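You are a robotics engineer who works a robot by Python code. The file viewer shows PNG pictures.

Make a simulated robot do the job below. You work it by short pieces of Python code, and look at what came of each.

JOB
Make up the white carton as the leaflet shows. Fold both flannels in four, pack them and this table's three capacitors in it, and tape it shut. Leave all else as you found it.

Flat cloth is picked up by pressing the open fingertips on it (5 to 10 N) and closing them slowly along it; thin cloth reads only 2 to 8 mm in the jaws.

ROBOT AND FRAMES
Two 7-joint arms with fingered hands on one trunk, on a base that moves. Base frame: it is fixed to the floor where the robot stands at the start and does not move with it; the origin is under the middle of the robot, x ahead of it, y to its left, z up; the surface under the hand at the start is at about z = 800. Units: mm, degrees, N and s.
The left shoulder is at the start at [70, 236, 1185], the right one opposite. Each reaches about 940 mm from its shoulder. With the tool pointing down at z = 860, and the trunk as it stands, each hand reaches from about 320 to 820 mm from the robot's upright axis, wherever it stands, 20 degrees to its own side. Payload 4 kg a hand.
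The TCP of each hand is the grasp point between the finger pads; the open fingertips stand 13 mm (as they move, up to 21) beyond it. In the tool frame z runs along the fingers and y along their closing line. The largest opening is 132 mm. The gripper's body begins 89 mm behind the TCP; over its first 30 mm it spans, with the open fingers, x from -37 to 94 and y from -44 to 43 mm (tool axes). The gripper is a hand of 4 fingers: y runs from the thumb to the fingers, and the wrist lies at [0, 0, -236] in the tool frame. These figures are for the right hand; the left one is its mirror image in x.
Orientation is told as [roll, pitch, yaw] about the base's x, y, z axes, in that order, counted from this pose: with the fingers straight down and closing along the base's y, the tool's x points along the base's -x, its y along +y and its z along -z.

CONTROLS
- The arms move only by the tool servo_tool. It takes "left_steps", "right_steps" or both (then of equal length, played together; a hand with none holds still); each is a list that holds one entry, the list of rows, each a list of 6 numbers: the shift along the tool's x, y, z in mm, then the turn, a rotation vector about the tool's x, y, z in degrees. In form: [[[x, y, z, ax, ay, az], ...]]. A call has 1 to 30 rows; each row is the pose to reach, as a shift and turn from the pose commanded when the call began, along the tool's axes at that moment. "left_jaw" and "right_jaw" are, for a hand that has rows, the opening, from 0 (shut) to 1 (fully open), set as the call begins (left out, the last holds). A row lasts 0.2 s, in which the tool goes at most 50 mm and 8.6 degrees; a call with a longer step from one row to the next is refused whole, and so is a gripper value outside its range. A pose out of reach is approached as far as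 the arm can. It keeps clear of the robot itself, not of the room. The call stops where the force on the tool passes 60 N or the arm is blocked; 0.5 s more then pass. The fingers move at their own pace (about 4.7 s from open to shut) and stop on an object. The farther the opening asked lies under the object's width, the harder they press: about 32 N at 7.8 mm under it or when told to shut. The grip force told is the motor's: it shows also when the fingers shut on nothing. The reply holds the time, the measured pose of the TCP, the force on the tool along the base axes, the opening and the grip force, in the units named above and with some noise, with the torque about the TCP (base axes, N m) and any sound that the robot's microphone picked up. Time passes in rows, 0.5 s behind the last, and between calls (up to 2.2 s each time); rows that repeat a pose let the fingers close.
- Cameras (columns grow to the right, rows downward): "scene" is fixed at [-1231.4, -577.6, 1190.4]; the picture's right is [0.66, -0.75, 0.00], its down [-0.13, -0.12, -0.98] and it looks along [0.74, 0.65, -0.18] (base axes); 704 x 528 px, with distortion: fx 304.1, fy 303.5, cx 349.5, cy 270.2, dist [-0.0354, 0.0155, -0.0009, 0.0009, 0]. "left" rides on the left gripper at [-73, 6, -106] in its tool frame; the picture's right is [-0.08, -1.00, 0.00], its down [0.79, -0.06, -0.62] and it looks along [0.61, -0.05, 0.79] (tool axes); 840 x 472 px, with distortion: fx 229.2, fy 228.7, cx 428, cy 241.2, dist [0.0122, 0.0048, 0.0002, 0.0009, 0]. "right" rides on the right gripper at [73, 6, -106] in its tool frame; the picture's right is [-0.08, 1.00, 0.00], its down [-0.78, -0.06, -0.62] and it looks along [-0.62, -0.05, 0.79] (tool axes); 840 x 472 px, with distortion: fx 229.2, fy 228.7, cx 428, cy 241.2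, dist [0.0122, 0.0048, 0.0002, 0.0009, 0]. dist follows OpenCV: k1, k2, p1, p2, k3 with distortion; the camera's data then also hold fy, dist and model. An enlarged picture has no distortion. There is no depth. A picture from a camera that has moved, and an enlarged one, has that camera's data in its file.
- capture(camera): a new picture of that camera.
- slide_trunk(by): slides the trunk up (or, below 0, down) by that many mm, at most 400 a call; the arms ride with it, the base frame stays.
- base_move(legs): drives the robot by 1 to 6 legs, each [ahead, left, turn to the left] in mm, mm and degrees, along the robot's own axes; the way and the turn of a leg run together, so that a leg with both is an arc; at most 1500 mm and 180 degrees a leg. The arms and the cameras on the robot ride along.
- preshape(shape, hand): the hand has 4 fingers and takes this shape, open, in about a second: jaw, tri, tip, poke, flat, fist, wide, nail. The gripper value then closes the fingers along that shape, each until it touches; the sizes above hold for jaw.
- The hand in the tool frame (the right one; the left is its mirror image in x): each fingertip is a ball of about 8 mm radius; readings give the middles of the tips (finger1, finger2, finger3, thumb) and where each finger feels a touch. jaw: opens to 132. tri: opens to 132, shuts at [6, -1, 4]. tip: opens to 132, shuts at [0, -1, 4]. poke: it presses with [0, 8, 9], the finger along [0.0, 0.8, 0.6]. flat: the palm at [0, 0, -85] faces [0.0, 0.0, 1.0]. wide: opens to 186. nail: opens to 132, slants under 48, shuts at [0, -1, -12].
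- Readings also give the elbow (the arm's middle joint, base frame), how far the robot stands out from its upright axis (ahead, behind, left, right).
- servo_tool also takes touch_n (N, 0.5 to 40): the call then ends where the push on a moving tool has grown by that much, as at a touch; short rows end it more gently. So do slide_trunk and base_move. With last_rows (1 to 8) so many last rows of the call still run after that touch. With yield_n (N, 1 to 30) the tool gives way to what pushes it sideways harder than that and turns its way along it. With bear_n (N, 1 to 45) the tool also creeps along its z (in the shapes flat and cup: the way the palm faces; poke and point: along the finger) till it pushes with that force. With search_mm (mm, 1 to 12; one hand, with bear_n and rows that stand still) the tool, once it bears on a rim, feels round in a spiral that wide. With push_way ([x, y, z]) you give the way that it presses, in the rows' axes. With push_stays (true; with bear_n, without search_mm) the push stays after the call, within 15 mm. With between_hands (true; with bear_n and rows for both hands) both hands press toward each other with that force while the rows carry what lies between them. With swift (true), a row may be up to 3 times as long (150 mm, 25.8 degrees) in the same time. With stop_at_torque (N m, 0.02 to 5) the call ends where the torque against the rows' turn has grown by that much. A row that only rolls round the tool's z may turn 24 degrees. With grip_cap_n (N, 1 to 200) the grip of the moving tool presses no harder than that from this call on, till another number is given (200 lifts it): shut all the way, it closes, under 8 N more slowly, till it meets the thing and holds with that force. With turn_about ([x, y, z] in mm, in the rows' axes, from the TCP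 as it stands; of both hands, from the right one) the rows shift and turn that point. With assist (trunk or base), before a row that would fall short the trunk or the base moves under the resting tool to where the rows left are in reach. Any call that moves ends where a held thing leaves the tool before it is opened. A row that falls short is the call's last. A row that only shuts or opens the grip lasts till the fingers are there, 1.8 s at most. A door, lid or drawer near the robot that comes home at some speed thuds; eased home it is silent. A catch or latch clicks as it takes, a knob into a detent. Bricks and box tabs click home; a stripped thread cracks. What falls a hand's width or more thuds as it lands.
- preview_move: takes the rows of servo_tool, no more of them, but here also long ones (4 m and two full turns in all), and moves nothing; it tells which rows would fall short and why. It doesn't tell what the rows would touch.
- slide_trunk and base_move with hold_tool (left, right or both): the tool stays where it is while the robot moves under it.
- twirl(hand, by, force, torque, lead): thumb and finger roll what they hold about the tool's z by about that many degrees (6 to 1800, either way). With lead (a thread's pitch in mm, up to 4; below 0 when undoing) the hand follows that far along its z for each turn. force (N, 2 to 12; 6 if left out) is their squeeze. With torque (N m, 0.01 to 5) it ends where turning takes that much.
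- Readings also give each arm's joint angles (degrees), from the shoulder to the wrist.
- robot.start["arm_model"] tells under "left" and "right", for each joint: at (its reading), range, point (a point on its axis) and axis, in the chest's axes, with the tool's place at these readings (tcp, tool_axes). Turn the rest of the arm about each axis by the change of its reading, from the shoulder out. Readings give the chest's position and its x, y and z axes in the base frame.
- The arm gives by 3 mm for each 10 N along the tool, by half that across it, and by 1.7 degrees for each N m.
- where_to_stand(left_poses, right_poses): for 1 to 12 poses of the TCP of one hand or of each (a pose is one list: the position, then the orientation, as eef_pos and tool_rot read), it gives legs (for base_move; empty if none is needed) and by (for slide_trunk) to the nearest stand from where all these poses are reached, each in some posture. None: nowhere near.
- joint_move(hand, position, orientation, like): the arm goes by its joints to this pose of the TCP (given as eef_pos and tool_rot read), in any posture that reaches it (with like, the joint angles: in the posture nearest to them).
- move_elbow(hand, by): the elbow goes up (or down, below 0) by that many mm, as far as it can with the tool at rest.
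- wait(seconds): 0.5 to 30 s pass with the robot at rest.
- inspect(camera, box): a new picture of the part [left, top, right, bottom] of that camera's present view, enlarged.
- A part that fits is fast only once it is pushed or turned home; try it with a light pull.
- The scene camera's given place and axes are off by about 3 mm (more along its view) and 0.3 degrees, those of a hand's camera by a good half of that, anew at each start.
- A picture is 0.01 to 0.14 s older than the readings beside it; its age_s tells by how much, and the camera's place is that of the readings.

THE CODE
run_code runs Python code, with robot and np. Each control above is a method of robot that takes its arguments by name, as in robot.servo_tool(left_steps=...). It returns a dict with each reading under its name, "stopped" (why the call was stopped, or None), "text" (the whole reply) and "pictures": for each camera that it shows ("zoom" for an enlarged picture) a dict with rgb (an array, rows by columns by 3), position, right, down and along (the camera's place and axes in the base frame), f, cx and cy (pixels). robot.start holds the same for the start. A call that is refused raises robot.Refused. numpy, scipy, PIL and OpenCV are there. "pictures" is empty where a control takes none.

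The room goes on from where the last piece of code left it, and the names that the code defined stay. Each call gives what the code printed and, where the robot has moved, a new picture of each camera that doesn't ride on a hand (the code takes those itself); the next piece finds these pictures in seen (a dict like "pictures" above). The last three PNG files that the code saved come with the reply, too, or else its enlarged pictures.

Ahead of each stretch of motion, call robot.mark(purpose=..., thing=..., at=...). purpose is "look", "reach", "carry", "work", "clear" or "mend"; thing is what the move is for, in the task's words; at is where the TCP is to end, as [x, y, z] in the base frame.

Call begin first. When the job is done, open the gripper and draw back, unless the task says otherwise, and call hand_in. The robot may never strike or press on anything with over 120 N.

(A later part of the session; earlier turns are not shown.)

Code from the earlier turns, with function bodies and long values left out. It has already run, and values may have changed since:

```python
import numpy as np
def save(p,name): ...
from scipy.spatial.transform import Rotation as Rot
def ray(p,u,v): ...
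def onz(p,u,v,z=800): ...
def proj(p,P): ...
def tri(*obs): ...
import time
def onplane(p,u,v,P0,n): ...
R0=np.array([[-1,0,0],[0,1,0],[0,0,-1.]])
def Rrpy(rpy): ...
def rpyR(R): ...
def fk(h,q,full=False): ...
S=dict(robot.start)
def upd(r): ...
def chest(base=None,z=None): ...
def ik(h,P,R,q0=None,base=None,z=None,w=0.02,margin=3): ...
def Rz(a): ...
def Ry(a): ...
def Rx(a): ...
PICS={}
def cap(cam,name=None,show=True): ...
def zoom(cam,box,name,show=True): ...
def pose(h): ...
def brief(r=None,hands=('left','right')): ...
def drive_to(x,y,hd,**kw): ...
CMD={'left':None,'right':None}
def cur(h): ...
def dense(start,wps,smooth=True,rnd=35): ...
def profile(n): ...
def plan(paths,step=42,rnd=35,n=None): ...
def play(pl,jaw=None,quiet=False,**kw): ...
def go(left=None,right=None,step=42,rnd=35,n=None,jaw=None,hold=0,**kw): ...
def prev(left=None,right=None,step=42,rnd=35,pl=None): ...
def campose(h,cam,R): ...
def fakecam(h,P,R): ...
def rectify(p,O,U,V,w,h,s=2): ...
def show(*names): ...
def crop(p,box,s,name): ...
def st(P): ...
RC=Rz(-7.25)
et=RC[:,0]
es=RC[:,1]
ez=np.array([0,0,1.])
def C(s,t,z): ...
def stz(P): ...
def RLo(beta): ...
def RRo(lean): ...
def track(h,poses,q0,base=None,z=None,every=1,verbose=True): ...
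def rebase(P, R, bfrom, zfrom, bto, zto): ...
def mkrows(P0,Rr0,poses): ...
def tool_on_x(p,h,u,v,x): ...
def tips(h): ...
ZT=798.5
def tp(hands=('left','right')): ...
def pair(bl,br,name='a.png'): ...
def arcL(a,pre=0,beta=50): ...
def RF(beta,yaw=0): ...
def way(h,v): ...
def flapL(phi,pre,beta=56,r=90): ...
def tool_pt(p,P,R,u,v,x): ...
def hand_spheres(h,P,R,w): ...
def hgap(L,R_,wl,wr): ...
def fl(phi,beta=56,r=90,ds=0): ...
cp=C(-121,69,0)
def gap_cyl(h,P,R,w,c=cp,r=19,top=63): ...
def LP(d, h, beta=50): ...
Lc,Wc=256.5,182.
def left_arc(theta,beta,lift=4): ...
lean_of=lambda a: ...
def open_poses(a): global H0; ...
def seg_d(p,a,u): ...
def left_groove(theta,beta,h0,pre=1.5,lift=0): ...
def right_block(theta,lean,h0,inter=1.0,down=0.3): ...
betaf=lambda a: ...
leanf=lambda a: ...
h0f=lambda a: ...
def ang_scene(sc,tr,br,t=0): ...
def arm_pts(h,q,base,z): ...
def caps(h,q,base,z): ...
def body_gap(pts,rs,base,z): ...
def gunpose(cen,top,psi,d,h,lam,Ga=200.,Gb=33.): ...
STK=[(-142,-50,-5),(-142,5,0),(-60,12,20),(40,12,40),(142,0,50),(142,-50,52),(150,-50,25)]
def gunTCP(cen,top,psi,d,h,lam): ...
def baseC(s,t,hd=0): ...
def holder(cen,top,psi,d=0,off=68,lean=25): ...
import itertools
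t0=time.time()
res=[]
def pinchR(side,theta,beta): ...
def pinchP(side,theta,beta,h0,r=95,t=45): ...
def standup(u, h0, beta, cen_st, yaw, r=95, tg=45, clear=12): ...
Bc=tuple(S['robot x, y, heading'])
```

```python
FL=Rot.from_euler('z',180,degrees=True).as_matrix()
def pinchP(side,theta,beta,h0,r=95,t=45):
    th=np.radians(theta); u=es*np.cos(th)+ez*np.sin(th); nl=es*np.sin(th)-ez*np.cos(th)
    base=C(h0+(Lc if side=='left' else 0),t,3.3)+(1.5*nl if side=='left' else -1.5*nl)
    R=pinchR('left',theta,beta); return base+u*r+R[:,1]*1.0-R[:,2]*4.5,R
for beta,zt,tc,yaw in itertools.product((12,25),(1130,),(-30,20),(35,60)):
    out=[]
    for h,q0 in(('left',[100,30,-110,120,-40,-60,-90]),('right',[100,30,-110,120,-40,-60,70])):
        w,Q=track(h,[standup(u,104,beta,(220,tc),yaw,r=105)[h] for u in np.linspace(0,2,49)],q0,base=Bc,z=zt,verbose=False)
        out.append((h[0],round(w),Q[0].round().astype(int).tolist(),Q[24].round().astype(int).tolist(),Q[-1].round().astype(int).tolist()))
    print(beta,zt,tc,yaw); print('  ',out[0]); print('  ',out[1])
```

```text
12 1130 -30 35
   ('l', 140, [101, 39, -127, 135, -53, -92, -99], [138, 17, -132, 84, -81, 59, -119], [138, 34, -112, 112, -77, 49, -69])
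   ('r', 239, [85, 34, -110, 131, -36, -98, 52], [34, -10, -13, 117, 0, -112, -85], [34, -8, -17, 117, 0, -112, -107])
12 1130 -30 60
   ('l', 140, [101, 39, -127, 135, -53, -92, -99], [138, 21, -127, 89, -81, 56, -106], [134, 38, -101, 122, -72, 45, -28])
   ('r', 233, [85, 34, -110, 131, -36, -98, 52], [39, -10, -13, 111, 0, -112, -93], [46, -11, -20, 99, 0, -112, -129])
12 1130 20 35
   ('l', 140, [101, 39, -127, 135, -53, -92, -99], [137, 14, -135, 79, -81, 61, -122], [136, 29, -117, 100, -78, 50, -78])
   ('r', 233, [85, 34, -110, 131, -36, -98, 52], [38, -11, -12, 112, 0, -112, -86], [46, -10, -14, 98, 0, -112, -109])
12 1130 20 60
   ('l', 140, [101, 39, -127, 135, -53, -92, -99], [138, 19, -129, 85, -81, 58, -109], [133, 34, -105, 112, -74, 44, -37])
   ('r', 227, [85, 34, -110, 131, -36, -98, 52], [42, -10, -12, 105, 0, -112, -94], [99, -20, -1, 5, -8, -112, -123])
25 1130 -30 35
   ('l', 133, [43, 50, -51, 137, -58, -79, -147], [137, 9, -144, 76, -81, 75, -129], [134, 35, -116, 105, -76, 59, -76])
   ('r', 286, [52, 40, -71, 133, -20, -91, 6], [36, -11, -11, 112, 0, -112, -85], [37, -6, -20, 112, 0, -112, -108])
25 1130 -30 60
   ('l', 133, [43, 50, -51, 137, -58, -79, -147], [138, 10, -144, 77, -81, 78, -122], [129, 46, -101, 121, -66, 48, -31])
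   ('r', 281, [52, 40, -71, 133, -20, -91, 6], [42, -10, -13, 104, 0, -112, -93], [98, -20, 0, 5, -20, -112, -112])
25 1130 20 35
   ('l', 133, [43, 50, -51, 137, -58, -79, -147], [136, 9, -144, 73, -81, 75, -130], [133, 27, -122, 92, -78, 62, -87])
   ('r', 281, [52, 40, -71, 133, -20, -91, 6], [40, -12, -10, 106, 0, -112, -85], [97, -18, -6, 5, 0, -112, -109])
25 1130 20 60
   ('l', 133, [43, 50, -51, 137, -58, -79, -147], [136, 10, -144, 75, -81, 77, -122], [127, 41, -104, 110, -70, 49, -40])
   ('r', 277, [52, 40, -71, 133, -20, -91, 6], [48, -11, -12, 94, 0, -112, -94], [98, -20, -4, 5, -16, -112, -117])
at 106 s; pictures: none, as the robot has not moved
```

```python
TW=147.; h0=103.
def wallL(z,gap=0,t=TW): return (C(h0+Lc+3+14.5+gap,t,z),RLo(0))
def wallR(z,gap=0,t=TW): return (C(h0-3-14.5-gap,t,z),RRo(90))
def rollup(u,zg=112,cen=(232,55),yaw=0):
    G0=C(h0+Lc/2,TW,3.3+Wc/2); a=np.radians(90*np.clip((u-0.08)/0.8,0,1)); k=np.clip(u/0.85,0,1); k=k*k*(3-2*k)
    zc=141*np.sin(a)+94.3*np.cos(a)+12*min(u/0.08,1)*np.clip((1-u)/0.12,0.25,1)
    G=G0+(C(cen[0],cen[1],0)-G0)*k; G[2]=ZT+zc; A=Rz(yaw*k)@Rot.from_rotvec(es*a).as_matrix()
    return {h:(G+A@(P-G0),A@R) for h,(P,R) in(('left',wallL(zg)),('right',wallR(zg)))}
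def cyl_gap(a,ra,c=cp,r=19,top=63):
    d=np.maximum(np.linalg.norm(a[:,:2]-c[:2],axis=1)-r,0); dz=np.maximum(a[:,2]-(c[2]+top),0); return (np.hypot(d,dz)-ra).min()
B2=baseC(205,-450)
for yaw in (0,25):
  for h in('left','right'):
    P,R=pose(h); tgt=rollup(0)[h]; Ps,Rs,s_=dense((P,R),[tgt]); seq=[(Ps[i],Rs[i].as_matrix()) for i in range(0,len(Ps),12)]
    w0,Q0=track(h,seq,S[h+'_joint angles'],base=B2,z=1130,verbose=False)
    path=[rollup(u,yaw=yaw)[h] for u in np.linspace(0,1,25)]
    w,Q=track(h,path,Q0[-1],base=B2,z=1130,verbose=False)
    print(yaw,h,round(w0),round(w),Q[0].round().astype(int),Q[12].round().astype(int),Q[-1].round().astype(int))
    if h=='right': print('  cap gap',[round(min(cyl_gap(*caps(h,q,B2,1130)),cyl_gap(*hand_spheres(h,*p,80)))) for q,p in zip(Q,path)][::2])
```

```text
0 left 0 0 [  67   55  -91   76    1   70 -112] [ 64  66 -75  93 -13  63 -67] [ 54  67 -69  95 -17  62 -32]
0 right 0 0 [  69   52  -93   79    4   63 -110] [ 67  62 -80  97  -8  56 -64] [ 57  64 -75  99 -11  55 -29]
  cap gap [31, 38, 52, 64, 73, 79, 81, 80, 65, 52, 44, 37, 32]
25 left 0 0 [  67   55  -91   76    1   70 -112] [ 57  80 -78 115   4  41 -60] [ 48  87 -85 126  16  29 -26]
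25 right 0 0 [  69   52  -93   79    4   63 -110] [ 78  45 -89  70 -20  80 -73] [  81   33 -100   55  -34   94  -51]
  cap gap [31, 41, 61, 77, 91, 102, 109, 113, 112, 107, 98, 88, 84]
at 106 s; pictures: none, as the robot has not moved
```

```python
robot.mark(purpose='reach',thing='white carton',at=wallR(112)[0].round().tolist())
keep=dict(CMD)
r=upd(robot.base_move(legs=[[72,12,0]],hold_tool='both')); CMD['left']=CMD['right']=None; brief(r); tp(['left'])
sc=zoom('scene',[455,215,595,305],'sc1'); l17=cap('left','l17'); r17=cap('right','r17')
```

```text
t 108.0 stopped=None base=[136.3, -8.5, -7.0] chestz=1130.2
 L P[740.5, 57.1, 988.0] rpy[-35.4, 0.1, -7.0] F[-0.4, 0.4, -0.1] M[-0.02, -0.07, 0.06] w7.2 g0.1 q[121, 43, -118, 91, -50, 44, -117]
 R P[674.2, -381.6, 947.8] rpy[-50.0, 0.0, 172.9] F[-0.4, 0.5, 0.2] M[-0.07, -0.04, -0.08] w6.8 g0.0 q[123, 57, -137, 81, -39, 64, -135]
  >> left_touch: [[-23.7, 7.9, 12.8], -, -, -]
  left [344.6 140.6 189.5] [[352.1, 162.9, 178.5], [351.3, 140.5, 178.4], [351.7, 117.1, 178.1], [331.5, 141.2, 193.8]]
at 108 s; pictures: scene, sc1.png, l17.png, r17.png
```

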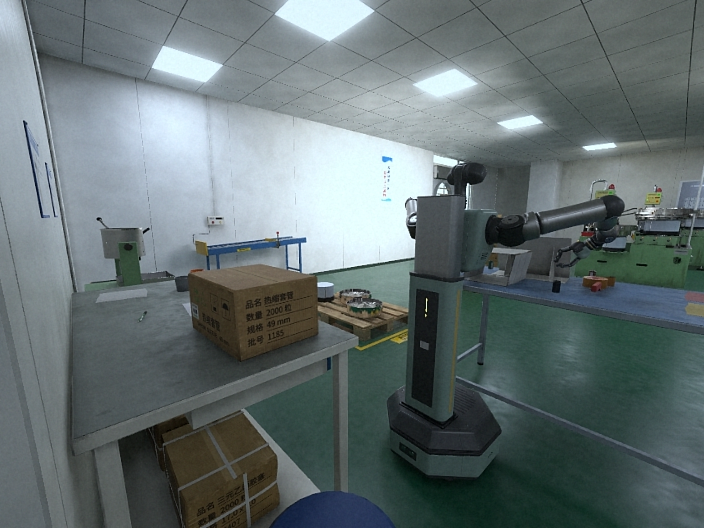

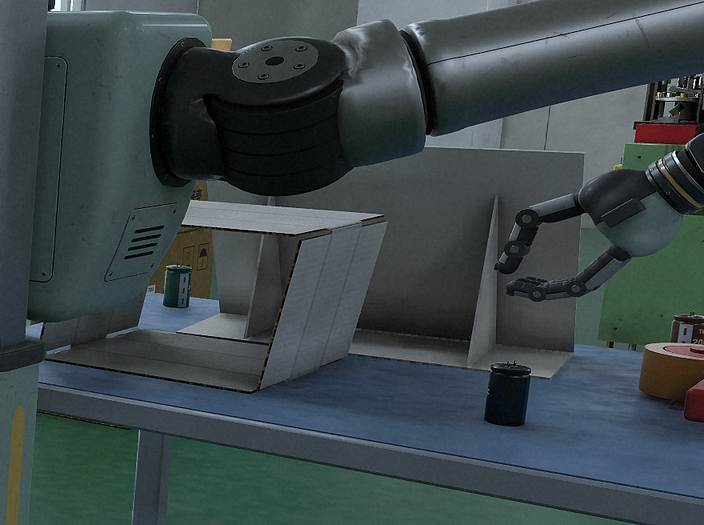

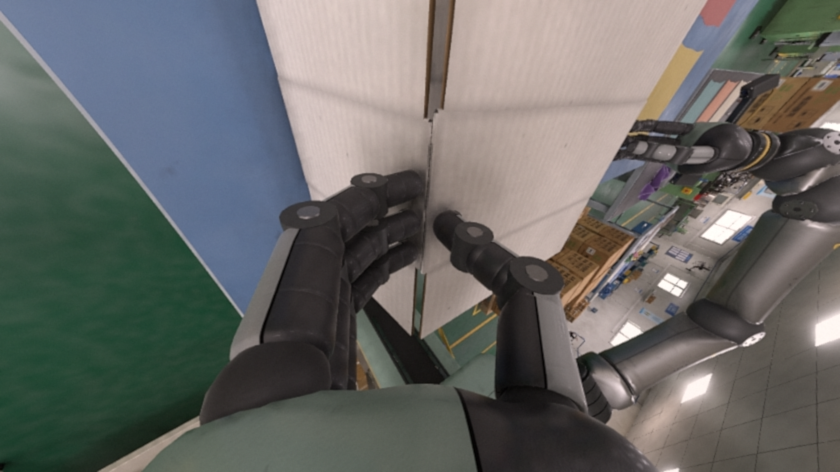

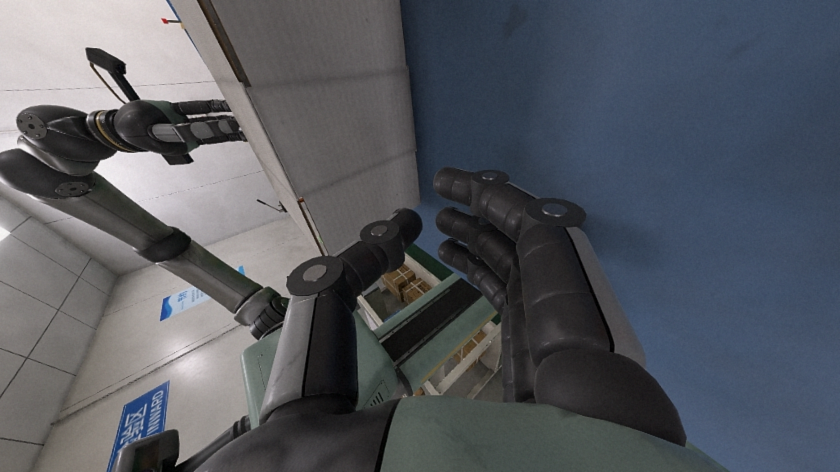

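```python
for u,v in[(408,67),(416,151),(420,207)]: print(stz(onz(r17,u,v,ZT+1)))
for u,v in[(247,86),(299,200)]: print(stz(onz(r17,u,v,ZT+183)))
print(stz(onz(l17,277,75,ZT+2)))
h0=107.; TW=146.
def left_slide(beta,zf,gap=0.5,w=7):
    # finger tips against the left wall at height zf
    l=np.radians(90-beta); f=lambda y,z: np.array([y*np.cos(l)-z*np.sin(l),-y*np.sin(l)-z*np.cos(l)])
    yf=8+w/2; feats=[(f(yf,5.5),8),(f(yf-0.8,14.7),.3)]
    if beta<12: feats+=[(f(-yf-2,4),8),(f(-yf-3.5,13.4),.3)]
    s_=h0+Lc+3.1+gap+max(r-p[0] for p,r in feats)
    return (C(s_,np.interp(beta,[0,50],[TW,141]),zf-f(yf,5.5)[1]),RLo(beta))
Lw=[left_groove(93,53,h0,pre=3),left_slide(50,176),left_slide(35,175),left_slide(20,173),left_slide(6,170),left_slide(0,158),left_slide(0,150)]
for p in Lw: print(stz(p[0]))
Rw=[(C(-10,TW,130),RRo(75)),wallR(112,32),wallR(112,1)]
pl=plan({'left':Lw,'right':Rw},rnd=10,step=24); print(len(pl['left']))
for a,b in zip(pl['left'],pl['right']): print(stz(a[0]),stz(b[0]),round(gap_cyl('right',*b,80)))
prev(pl=pl)
```

```text
[109.5 197.4   1. ]
[111.1  95.2   1. ]
[116.8  -5.5   1. ]
[ 74.5 196.3 183. ]
[ 92.3  90.5 183. ]
[373.7 192.6   2. ]
[357.7 141.  189.6]
[369.8 141.  187.6]
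[373.3 142.5 187.6]
[377.6 144.  185.7]
[382.3 145.4 182. ]
[382.1 146.  169.5]
[382.1 146.  161.5]
16
[352.6 140.8 189.5] [-95.  130.9 148.4] 41
[366.4 141.  188.2] [-86.5 132.4 146.6] 39
[370.6 141.3 187.6] [-75.3 134.4 144.2] 39
[371.5 141.7 187.6] [-64.  136.4 141.7] 40
[372.4 142.1 187.6] [-52.7 138.4 139.3] 42
[373.3 142.5 187.5] [-41.4 140.4 136.8] 45
[374.4 142.9 187.1] [-30.1 142.4 134.4] 46
[375.5 143.3 186.6] [-18.9 144.4 131.9] 49
[376.7 143.7 186.1] [ -6.8 145.9 129.1] 54
[377.8 144.1 185.5] [  7.3 146.3 125.4] 57
[379.1 144.5 184.5] [ 21.6 146.5 121.6] 54
[380.5 144.9 183.4] [ 35.9 146.7 117.8] 52
[381.8 145.3 182.4] [ 50.2 146.9 114. ] 47
[382.2 145.6 176.9] [ 68.3 147.  112. ] 40
[382.1 145.9 168.8] [ 82.1 147.  112. ] 36
[382.1 146.  161.5] [ 88.5 147.  112. ] 34
every row is in reach
left fingertips at the last pose, as now bent (base frame): [[773.0, 87.0, 948.0], [750.0, 89.0, 948.0], [727.0, 92.0, 948.0], [750.0, 90.0, 973.0]]
right fingertips at the last pose, as now bent (base frame): [[738.0, -196.0, 899.0], [715.0, -193.0, 900.0], [693.0, -191.0, 899.0], [715.0, -194.0, 924.0]]
at 108 s; pictures: scene
```

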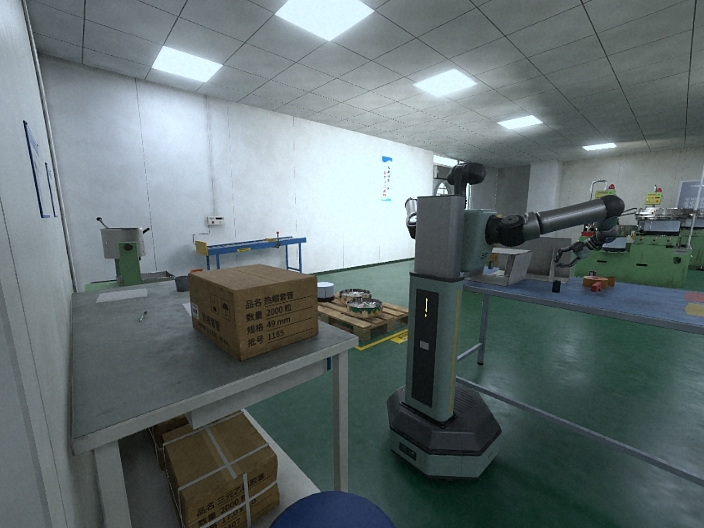

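```python
h0=113.
Lw=[left_groove(93,53,h0,pre=2),left_slide(50,178.5),left_slide(35,177),left_slide(20,174),left_slide(6,170),left_slide(0,160),left_slide(0,152)]
Rw=[(C(-10,TW,130),RRo(75)),wallR(112,32),wallR(112,1)]
pl=plan({'left':Lw,'right':Rw},rnd=10,step=24)
robot.mark(purpose='reach',thing='white carton',at=wallR(112)[0].round().tolist())
r=play(pl,jaw={'right':0.64}); tp()
sc=zoom('scene',[455,215,595,305],'sc1'); l17=cap('left','l17'); r17=cap('right','r17')
```

```text
t 111.7 stopped=None base=[136.3, -8.5, -7.0] chestz=1129.8
 L P[751.4, 100.4, 962.8] rpy[-90.2, -0.2, -7.3] F[-0.7, 1.9, 2.7] M[-0.06, 0.01, 0.12] w8.0 g0.0 q[72, 59, -88, 80, -3, 70, -110]
 R P[714.9, -191.7, 910.7] rpy[-89.7, 0.0, 172.8] F[-1.4, -3.0, 1.2] M[-0.22, 0.06, -0.07] w83.6 g0.1 q[68, 52, -89, 80, -2, 61, -114]
  >> left_touch: [[-21.0, 8.7, 13.8], -, [25.9, 9.6, 14.1], [4.7, -16.7, 15.0]] | right_touch: [-, [0.0, 52.3, 13.8], [-23.3, 51.7, 14.1], -] | left joints allow a turn about the tool's z of: [120.0, -330.0] | right joints allow a turn about the tool's z of: [340.0, -110.0]
  left [388.9 146.  164.3] [[384.3, 168.8, 153.6], [383.7, 145.9, 152.4], [383.8, 122.5, 151.7], [384.7, 145.4, 178.7]]
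  right [ 94.6 146.6 112.2] [[99.3, 169.8, 62.5], [99.4, 146.4, 62.3], [99.1, 124.2, 62.1], [98.6, 147.2, 164.3]]
at 112 s; pictures: scene, sc1.png, l17.png, r17.png
```

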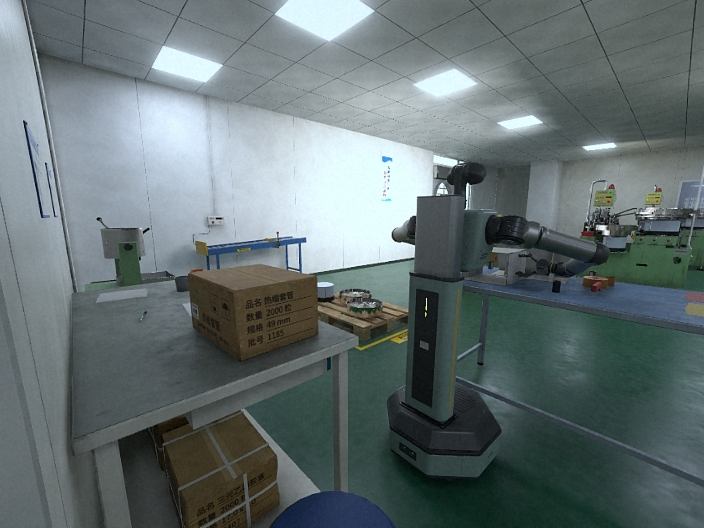

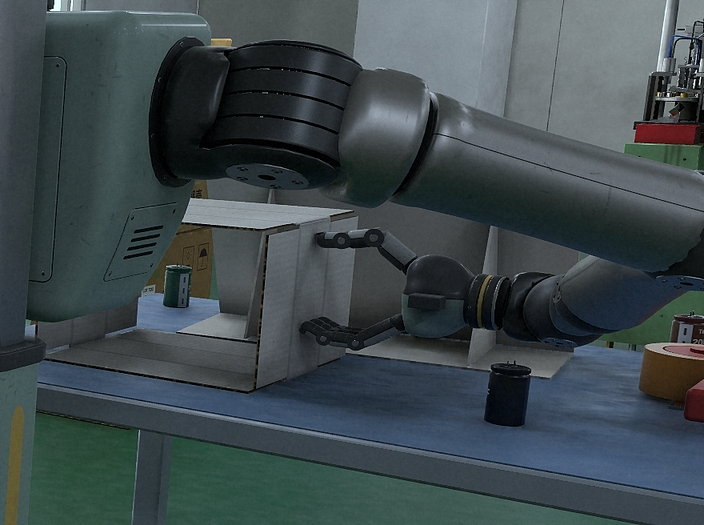

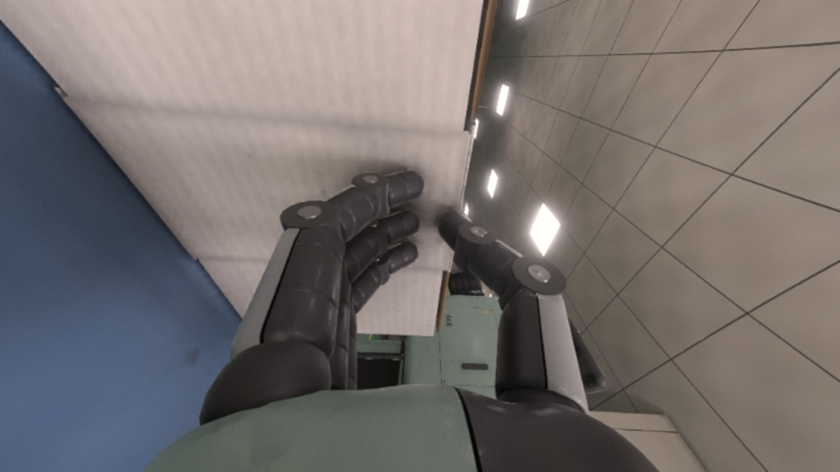

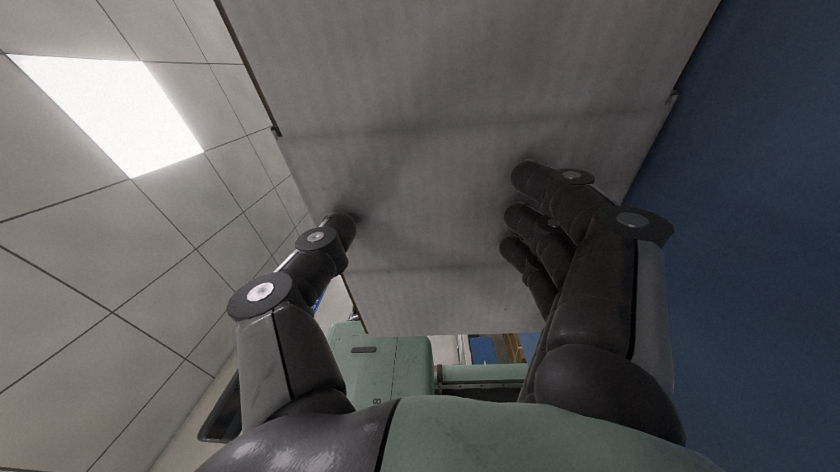

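```python
robot.mark(purpose='reach',thing='white carton',at=wallL(112)[0].round().tolist())
zs=np.r_[162,np.linspace(157,112,13),112]
r=play({'left':[(C(391,TW,z),RLo(0)) for z in zs]},jaw={'left':0.64}); brief(hands=['right']); tp()
r=go(left=[(C(386.5,TW,112),RLo(0))],right=[(C(96.8,TW,112),RRo(90))],n=3,hold=2); tp()
sc=zoom('scene',[455,215,595,305],'sc1')
```

```text
t 115.0 stopped=None base=[136.3, -8.5, -7.0] chestz=1129.9
 L P[752.0, 103.6, 910.2] rpy[-90.0, 0.0, -7.3] F[-0.4, 0.5, -0.1] M[-0.02, 0.0, 0.1] w84.8 g0.0 q[68, 56, -90, 75, 0, 72, -113]
  >> left joints allow a turn about the tool's z of: [120.0, -340.0]
t 115.0 stopped=None base=[136.3, -8.5, -7.0] chestz=1129.9
 R P[715.7, -190.8, 910.8] rpy[-89.8, 0.0, 172.9] F[-0.4, 0.0, 0.3] M[-0.05, 0.01, -0.09] w84.8 g0.1 q[67, 52, -89, 80, -2, 61, -114]
  left [392.2 146.2 111.7] [[386.5, 168.8, 62.0], [386.4, 147.2, 61.3], [387.7, 123.2, 60.6], [389.1, 146.4, 163.6]]
  right [ 95.6 147.3 112.3] [[100.4, 170.5, 62.6], [100.5, 147.1, 62.4], [100.1, 124.9, 62.2], [99.5, 147.9, 164.4]]
t 116.2 stopped=None base=[136.3, -8.5, -7.0] chestz=1129.9
 L P[751.8, 100.3, 910.2] rpy[-89.8, -0.1, -7.3] F[0.2, 3.4, 0.4] M[0.08, -0.01, 0.03] w84.4 g0.1 q[68, 56, -90, 75, 0, 71, -113]
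 R P[714.9, -190.8, 910.6] rpy[-89.5, 0.0, 172.8] F[-0.6, -3.0, 1.4] M[-0.24, 0.03, -0.09] w84.8 g0.0 q[68, 52, -89, 81, -2, 61, -114]
  >> left_mean force: [0.22, 3.5, 0.28] | left_touch: [[-18.7, 51.8, 14.1], [3.2, 51.3, 13.9], [25.7, 52.8, 13.7], [5.8, -58.3, 13.1]] | right_mean force: [-0.89, -2.93, 1.18] | right_touch: [[23.7, 52.5, 13.7], [2.0, 53.1, 15.0], [-22.2, 53.1, 13.2], -] | left joints allow a turn about the tool's z of: [120.0, -340.0] | right joints allow a turn about the tool's z of: [330.0, -110.0]
  left [388.9 146.4 111.7] [[383.3, 169.1, 62.0], [383.3, 147.5, 61.3], [384.6, 123.5, 60.5], [385.6, 146.5, 163.6]]
  right [ 95.5 146.5 112.1] [[100.0, 169.7, 62.4], [100.1, 146.3, 62.2], [99.8, 124.1, 62.0], [99.7, 147.1, 164.2]]
at 116 s; pictures: scene, sc1.png
```

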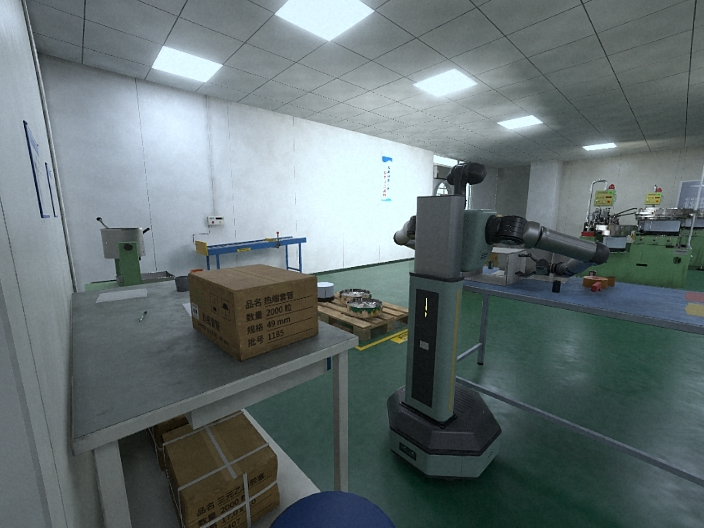

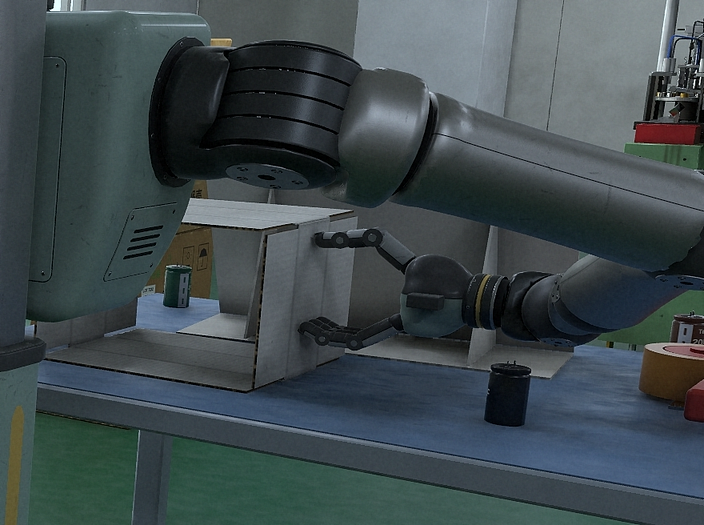

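```python
G0=C(242,146.5,94.5); PL0=pose('left'); PR0=pose('right')
def rollup(u,cen=(240,62),yaw=27,end=5):
    a=np.radians(90*np.clip((u-0.08)/0.8,0,1)); k=np.clip((u-0.04)/0.84,0,1); k=k*k*(3-2*k)
    zc=142*np.sin(a)+94.5*np.cos(a)+np.interp(u,[0,0.08,0.88,1],[0,14,14,end])
    G=G0+(C(cen[0],cen[1],0)-G0)*k; G[2]=ZT+zc; A=Rz(yaw*k)@Rot.from_rotvec(es*a).as_matrix()
    return {h:(G+A@(P-G0),A@R) for h,(P,R) in(('left',PL0),('right',PR0))}
CMD['left']=CMD['right']=None
us=[0.0,0.04,0.08]+list(np.linspace(0.08,0.88,21)[1:])+[0.93,0.97,1]
pl={h:[rollup(u)[h] for u in us] for h in('left','right')}
prev(pl=pl)
Bc=tuple(S['robot x, y, heading'])
w,Q=track('right',pl['right'],S['right_joint angles'],verbose=False); print(w,Q[-1])
print([round(min(cyl_gap(*caps('right',q,Bc,1130)),cyl_gap(*hand_spheres('right',*p,85)))) for q,p in zip(Q,pl['right'])])
print([round(hand_spheres('right',*p,85)[0][:,2].min()-18-ZT) for p in pl['right']], stz(pl['right'][-1][0]),stz(pl['left'][-1][0]))
print(stz(caps('right',Q[-1],Bc,1130)[0][-1]), stz(np.array([866,-544,850.])))
```

```text
every row is in reach
left fingertips at the last pose, as now bent (base frame): [[570.0, 83.0, 923.0], [570.0, 84.0, 946.0], [569.0, 84.0, 969.0], [665.0, 120.0, 946.0]]
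right fingertips at the last pose, as now bent (base frame): [[667.0, -181.0, 922.0], [667.0, -181.0, 945.0], [667.0, -181.0, 968.0], [762.0, -147.0, 946.0]]
0.0024433745196847964 [  83.3   26.  -105.3   44.8  -35.3  100.8  -53. ]
[31, 37, 43, 53, 62, 70, 78, 86, 93, 100, 106, 111, 116, 119, 120, 122, 122, 121, 120, 118, 114, 110, 104, 101, 99, 98]
[41, 48, 55, 64, 73, 81, 89, 96, 103, 109, 114, 118, 116, 113, 109, 105, 100, 94, 88, 81, 74, 66, 58, 54, 51, 49] [117.4 144.2 147. ] [378.7  10.6 147.1]
[-89.6 257.2 149.3] [-235.9  341.    51.5]
at 116 s; pictures: scene
```

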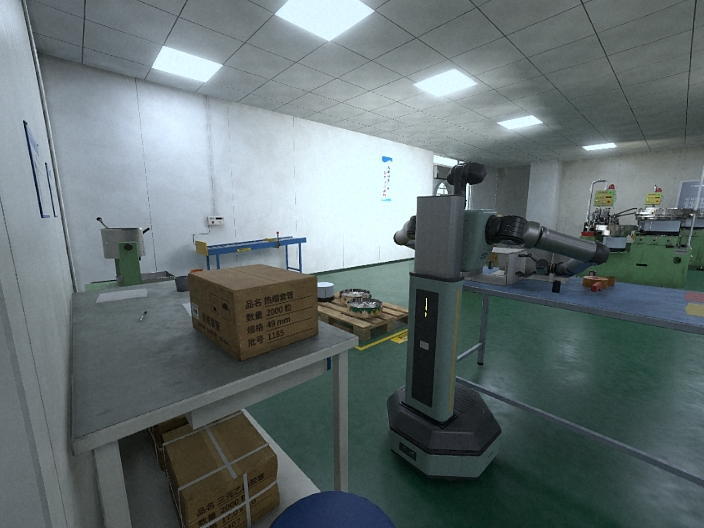

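```python
robot.mark(purpose='carry',thing='white carton',at=pl['right'][-1][0].round().tolist())
pl={h:[pl[h][0]]+pl[h] for h in pl}
r=play(pl,bear_n=6,between_hands=True); tp()
sc=zoom('scene',[455,205,595,305],'sc1'); cap('left','l18'); cap('right','r18')
```

```text
t 122.1 stopped=None base=[136.3, -8.5, -7.0] chestz=1129.8
 L P[615.0, 108.6, 945.9] rpy[-179.7, 89.9, -70.0] F[-2.4, 6.7, -0.5] M[0.03, -0.1, -0.01] w84.0 g0.1 q[41, 89, -78, 127, 18, 28, -26]
 R P[716.2, -168.9, 946.5] rpy[-128.4, -89.8, -121.3] F[0.9, -5.8, 1.6] M[-0.05, 0.0, 0.09] w83.6 g0.0 q[83, 27, -104, 47, -35, 100, -52]
  >> left_touch: [[-23.2, 53.2, 13.7], [-0.1, 54.4, 12.8], -, [0.0, -58.7, 13.3]] | right_touch: [[23.3, 54.1, 14.3], [0.9, 52.2, 14.2], [-21.0, 51.9, 13.8], [2.0, -58.0, 13.6]] | left joints allow a turn about the tool's z of: [140.0, -190.0] | right joints allow a turn about the tool's z of: [250.0, -210.0]
  left [379.9   9.6 147.4] [[352.9, -33.3, 124.6], [351.8, -32.7, 146.4], [352.7, -33.9, 170.4], [399.7, 57.8, 147.4]]
  right [117.3 145.1 148. ] [[98.3, 97.5, 125.0], [98.8, 98.5, 148.1], [98.4, 98.4, 170.3], [144.9, 189.6, 148.0]]
at 122 s; pictures: scene, sc1.png, l18.png, r18.png
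```

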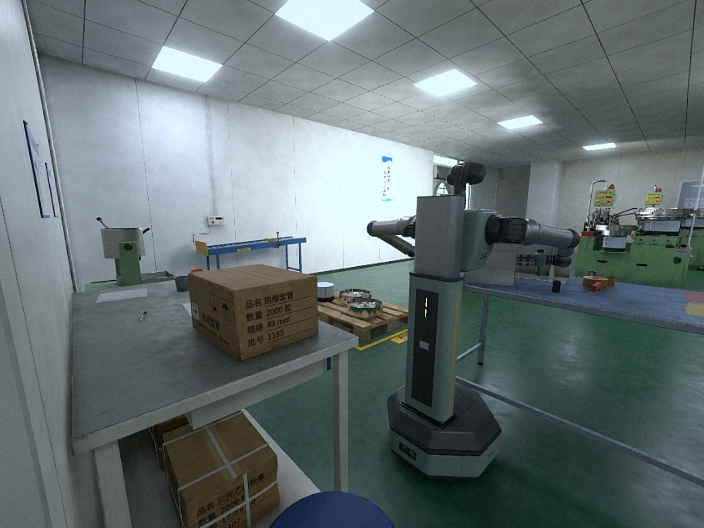

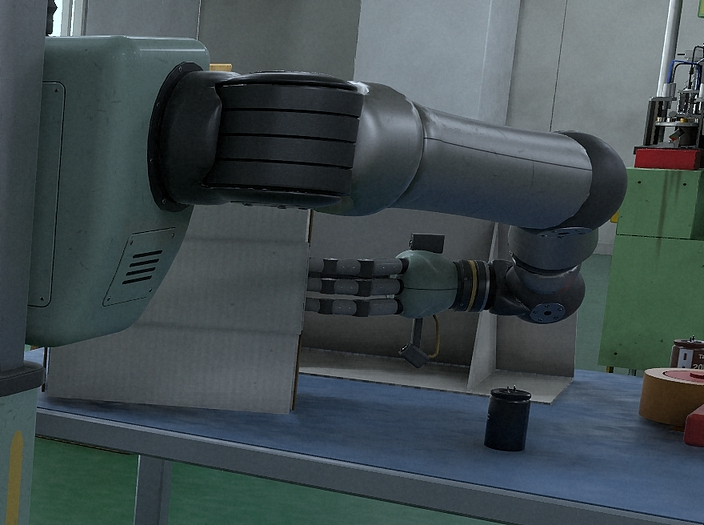

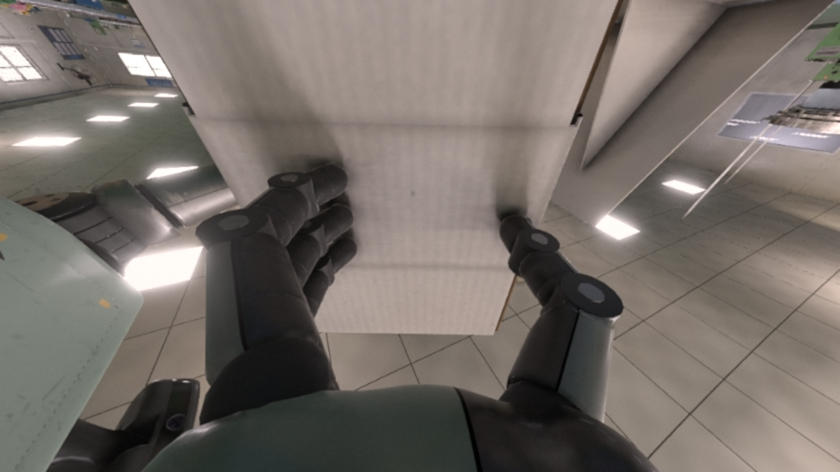

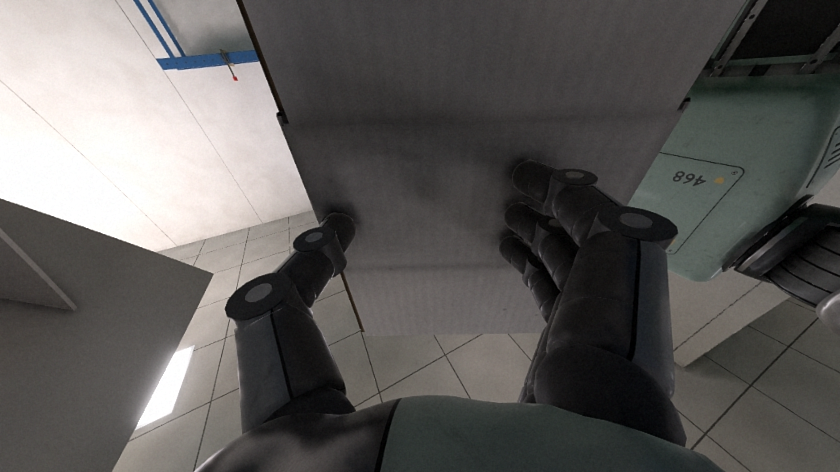

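```python
BX={'c':C(240,62,0),'yaw':27.}
def Bax(): R=RC@Rz(BX['yaw']); return R[:,1],R[:,0]
def B(u,v,z): eu,ev=Bax(); return BX['c']+u*eu+v*ev+z*ez
def uvz(P): eu,ev=Bax(); d=np.array(P)-BX['c']; return np.array([d@eu,d@ev,d[2]])
def RB(): return RC@Rz(BX['yaw'])
eu,ev=Bax(); l18,r18=PICS['l18'],PICS['r18']
print(uvz(pose('left')[0]),uvz(pose('right')[0]))
uL=uvz(pose('left')[0])[0]-13.6; uR=uvz(pose('right')[0])[0]+13.8
for n,u,v in[('low near',190,116),('low far',577,122),('up far',516,270),('top far',494,334),('top',330,333),('up',380,266),('low',400,124)]: print('L',n,uvz(onplane(l18,u,v,B(uL,0,0),eu)))
for n,u,v in[('low far',283,122),('low near',682,108),('up far',343,270),('top far',365,333),('top',530,333),('up',450,266),('low',480,116)]: print('R',n,uvz(onplane(r18,u,v,B(uR,0,0),eu)))
```

```text
[148.4  16.8 147.4] [-147.    18.3  148. ]
L low near [134.8 -96.6 103.8]
L low far [134.8  81.8  91.8]
L up far [134.8  84.6 190.1]
L top far [134.8  90.8 278. ]
L top [134.8 -67.9 288.8]
L up [134.8 -15.1 194. ]
L low [134.8  -0.8  98.8]
R low far [-133.2   80.6   93.5]
R low near [-133.2 -101.6  102.8]
R up far [-133.2   82.6  191.5]
R top far [-133.2   87.3  277.1]
R top [-133.2  -71.8  291.3]
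R up [-133.2    4.2  194.1]
R low [-133.2  -11.2   97.8]
at 122 s; pictures: none, as the robot has not moved
```

```python
G=B(0,-6,146); PL0=pose('left'); PR0=pose('right')
def lev(k,dz):
    A=Rot.from_rotvec(eu*np.radians(-3.4*k)).as_matrix()
    return {h:(G+A@(P-G)-ez*dz,A@R) for h,(P,R) in(('left',PL0),('right',PR0))}
seq=[lev(.4,1),lev(.8,3),lev(1,5),lev(1,6.5),lev(1,7.5),lev(1,7.5),lev(1,7.5)]
robot.mark(purpose='carry',thing='white carton',at=seq[-1]['right'][0].round().tolist())
r=play({h:[s_[h] for s_ in seq] for h in('left','right')},bear_n=3,between_hands=True); tp()
l18=cap('left','l18'); r18=cap('right','r18'); sc=zoom('scene',[455,240,595,305],'sc1')
```

```text
t 123.9 stopped=None base=[136.3, -8.5, -7.0] chestz=1129.7
 L P[613.7, 108.4, 939.9] rpy[-95.2, 86.8, 14.1] F[-0.4, 2.4, 0.0] M[-0.06, -0.02, -0.08] w83.2 g0.0 q[41, 88, -79, 127, 18, 29, -29]
 R P[716.5, -168.7, 939.4] rpy[-97.6, -86.4, -152.1] F[0.1, -2.2, 1.3] M[-0.12, 0.01, 0.05] w84.0 g0.1 q[82, 27, -104, 46, -32, 100, -54]
  >> left_mean force: [-0.69, 2.83, 0.38] | left_touch: [-, [-1.1, 51.1, 13.2], -, -] | right_mean force: [0.29, -2.19, 1.21] | right_touch: [[26.4, 53.3, 13.7], -, -, -] | left joints allow a turn about the tool's z of: [140.0, -200.0] | right joints allow a turn about the tool's z of: [250.0, -210.0]
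  left [379.5   8.4 141.4] [[353.4, -33.5, 115.9], [351.8, -34.0, 137.6], [352.2, -36.4, 161.5], [400.1, 55.9, 144.1]]
  right [117.6 145.3 140.9] [[99.4, 99.0, 114.9], [99.1, 98.8, 138.0], [97.9, 97.6, 160.2], [145.0, 189.8, 144.0]]
at 124 s; pictures: scene, l18.png, r18.png, sc1.png
```

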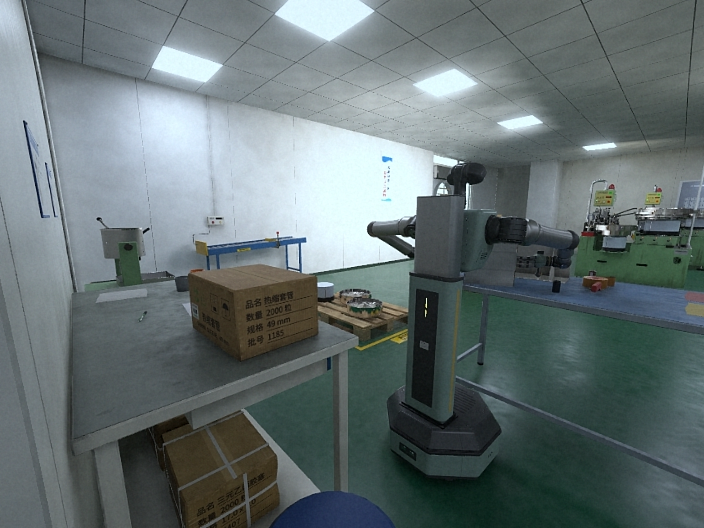

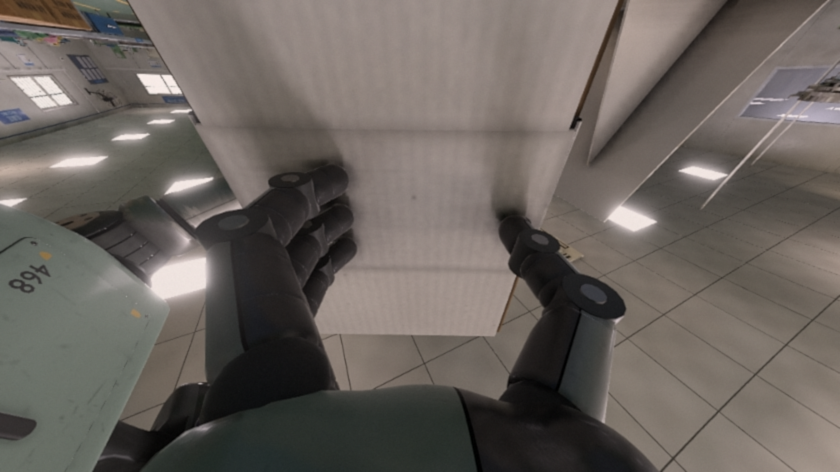

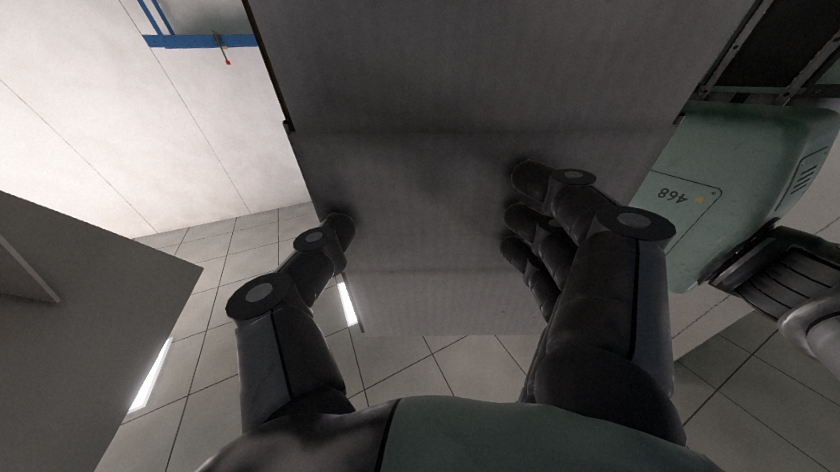

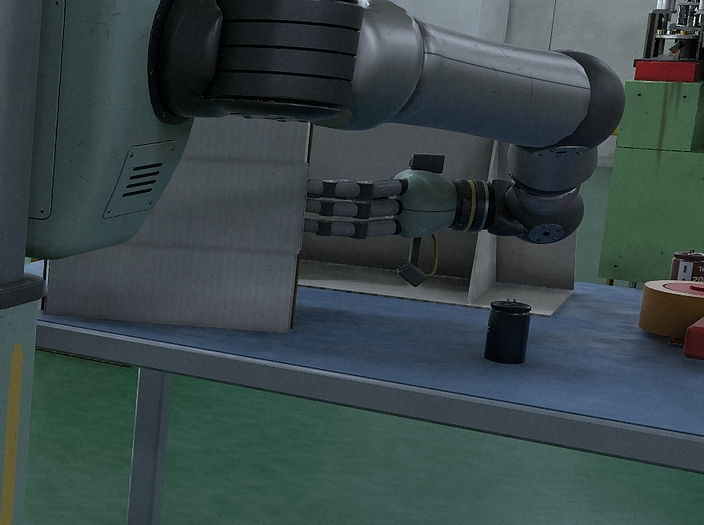

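```python
uL=uvz(pose('left')[0])[0]-13.6; uR=uvz(pose('right')[0])[0]+13.8; print(uL,uR)
for n,u,v in[('low near',197,124),('low far',574,129),('up far',517,273),('top far',496,335),('top',330,334),('up',380,268),('low',400,130)]: print('L',n,uvz(onplane(l18,u,v,B(uL,0,0),eu)))
for n,u,v in[('low far',290,132),('low near',678,123),('up far',343,274),('top far',365,334),('top',530,334),('up',450,272),('low',480,130)]: print('R',n,uvz(onplane(r18,u,v,B(uR,0,0),eu)))
def sideR(h,phi):
    # hand square to a short flap folded by phi; thumb on the far side, camera outward/below
    a=np.radians(phi); sg=1 if h=='left' else -1; eu,ev=Bax()
    z=-sg*eu*np.cos(a)-ez*np.sin(a); y=-ev
    return np.stack([np.cross(y,z),y,z],1)
def flapP(h,phi,r=52,gap=0,v=0,zh=191.,uh=130.5,phih=None):
    a=np.radians(phi); sg=1 if h=='left' else -1; eu,ev=Bax()
    d=-sg*eu*np.sin(a)+ez*np.cos(a); n=sg*eu*np.cos(a)+ez*np.sin(a); R=sideR(h,phi if phih is None else phih)
    return B(sg*uh,v,zh)+d*r+n*(3+gap)-R[:,2]*13.8,R
print(np.round(sideR('left',0)-pose('left')[1],2).tolist())
```

```text
135.0324017540982 -133.10531068418408
L low near [135.  -94.7  95.4]
L low far [135.   83.   92.7]
L up far [135.   82.3 191. ]
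L top far [135.   84.5 277.8]
L top [135.  -77.9 281.7]
L up [135.  -19.2 188.9]
L low [135.    0.5  94.8]
R low far [-133.1   82.7   94.4]
R low near [-133.1 -100.1   94.8]
R up far [-133.1   81.8  192.6]
R top far [-133.1   81.1  277.1]
R top [-133.1  -80.5  282. ]
R up [-133.1    1.9  192.6]
R low [-133.1   -8.2   95. ]
[[0.05, 0.0, 0.01], [0.01, -0.01, 0.0], [0.0, 0.06, -0.01]]
at 124 s; pictures: none, as the robot has not moved
```

```python
BX['c']=B(1,-7.5,0)
def flapP(h,phi,r=52,gap=0,v=0,zh=191.,uh=131.,phih=None,tipz=13.8):
    a=np.radians(phi); sg=1 if h=='left' else -1; eu,ev=Bax()
    d=-sg*eu*np.sin(a)+ez*np.cos(a); n=sg*eu*np.cos(a)+ez*np.sin(a); R=sideR(h,phi if phih is None else phih)
    ph=np.radians(phi if phih is None else phih); dh=-sg*eu*np.sin(ph)+ez*np.cos(ph)
    # the outer fingertip (23 mm toward the crease) is the one that touches; r is its place on the flap
    return B(sg*uh,v,zh)+d*r+n*(3+gap+8.5)+dh*23-R[:,2]*(tipz-8.5),R
CMD['left']=CMD['right']=None
up={h:[flapP(h,0,r=-72,gap=5,v=14),flapP(h,0,r=20,gap=5,v=0),flapP(h,0,r=31,gap=1)] for h in('left','right')}
p1=plan(up,step=30,rnd=10)
PH=[3,9,16,23,30,37,44,51,58,65,72,79,85,91,95,97]
p2={h:[flapP(h,a,r=np.interp(a,[0,60,97],[31,31,40]),phih=min(a,np.interp(a,[50,97],[50,70]))) for a in PH] for h in('left','right')}
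pl={h:p1[h]+p2[h] for h in p1}
print(min(hgap(a,b,85,85) for a,b in zip(pl['left'],pl['right'])),uvz(pl['left'][-1][0]))
prev(pl=pl)
```

```text
76.54680394406779 [ 70.1  -0.  210.4]
every row is in reach
left fingertips at the last pose, as now bent (base frame): [[565.0, 28.0, 996.0], [572.0, 8.0, 1004.0], [579.0, -13.0, 1012.0], [668.0, 43.0, 1006.0]]
right fingertips at the last pose, as now bent (base frame): [[624.0, -141.0, 996.0], [618.0, -121.0, 1004.0], [610.0, -100.0, 1012.0], [714.0, -87.0, 1005.0]]
at 124 s; pictures: scene
```

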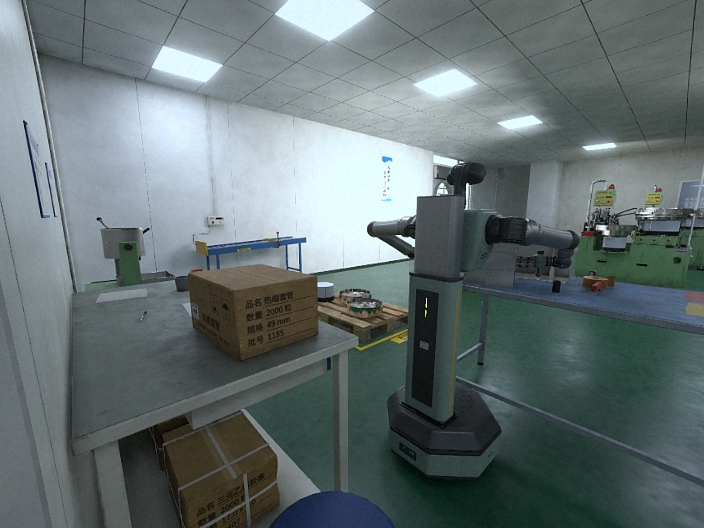

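```python
robot.mark(purpose='work',thing='white carton',at=pl['right'][-1][0].round().tolist())
for h in pl: pl[h]=pl[h]+[pl[h][-1]]*2
r=play(pl); tp()
sc=zoom('scene',[455,200,595,305],'sc1'); cap('left','l19'); cap('right','r19')
```

```text
t 128.9 stopped=None base=[136.2, -8.5, -7.0] chestz=1130.9
 L P[618.4, 27.7, 1012.0] rpy[0.2, 19.9, 110.0] F[-1.3, 1.7, 5.7] M[0.02, 0.3, -0.06] w84.0 g0.1 q[110, 43, -80, 119, -83, 19, 20]
 R P[664.6, -104.3, 1011.2] rpy[0.5, -19.6, 109.5] F[-0.3, -0.7, 4.7] M[-0.25, 0.25, 0.03] w84.4 g0.2 q[127, 19, -116, 87, -62, 50, -42]
  >> left_mean force: [-1.24, 1.63, 5.77] | left_touch: [[-27.9, 52.4, 14.5], -, -, -] | right_mean force: [-0.34, -0.63, 5.1] | right_touch: [[27.9, 52.0, 13.8], -, -, -] | left joints allow a turn about the tool's z of: [190.0, -150.0] | right joints allow a turn about the tool's z of: [220.0, -150.0]
  left [300.   23.2 213.5] [[294.7, -30.8, 201.7], [276.1, -21.2, 207.9], [256.7, -9.7, 217.3], [323.1, 69.9, 209.6]]
  right [174.9  85.7 212.7] [[134.4, 49.7, 201.1], [153.4, 39.7, 208.5], [172.5, 30.8, 216.1], [199.5, 131.7, 208.6]]
at 129 s; pictures: scene, sc1.png, l19.png, r19.png
```

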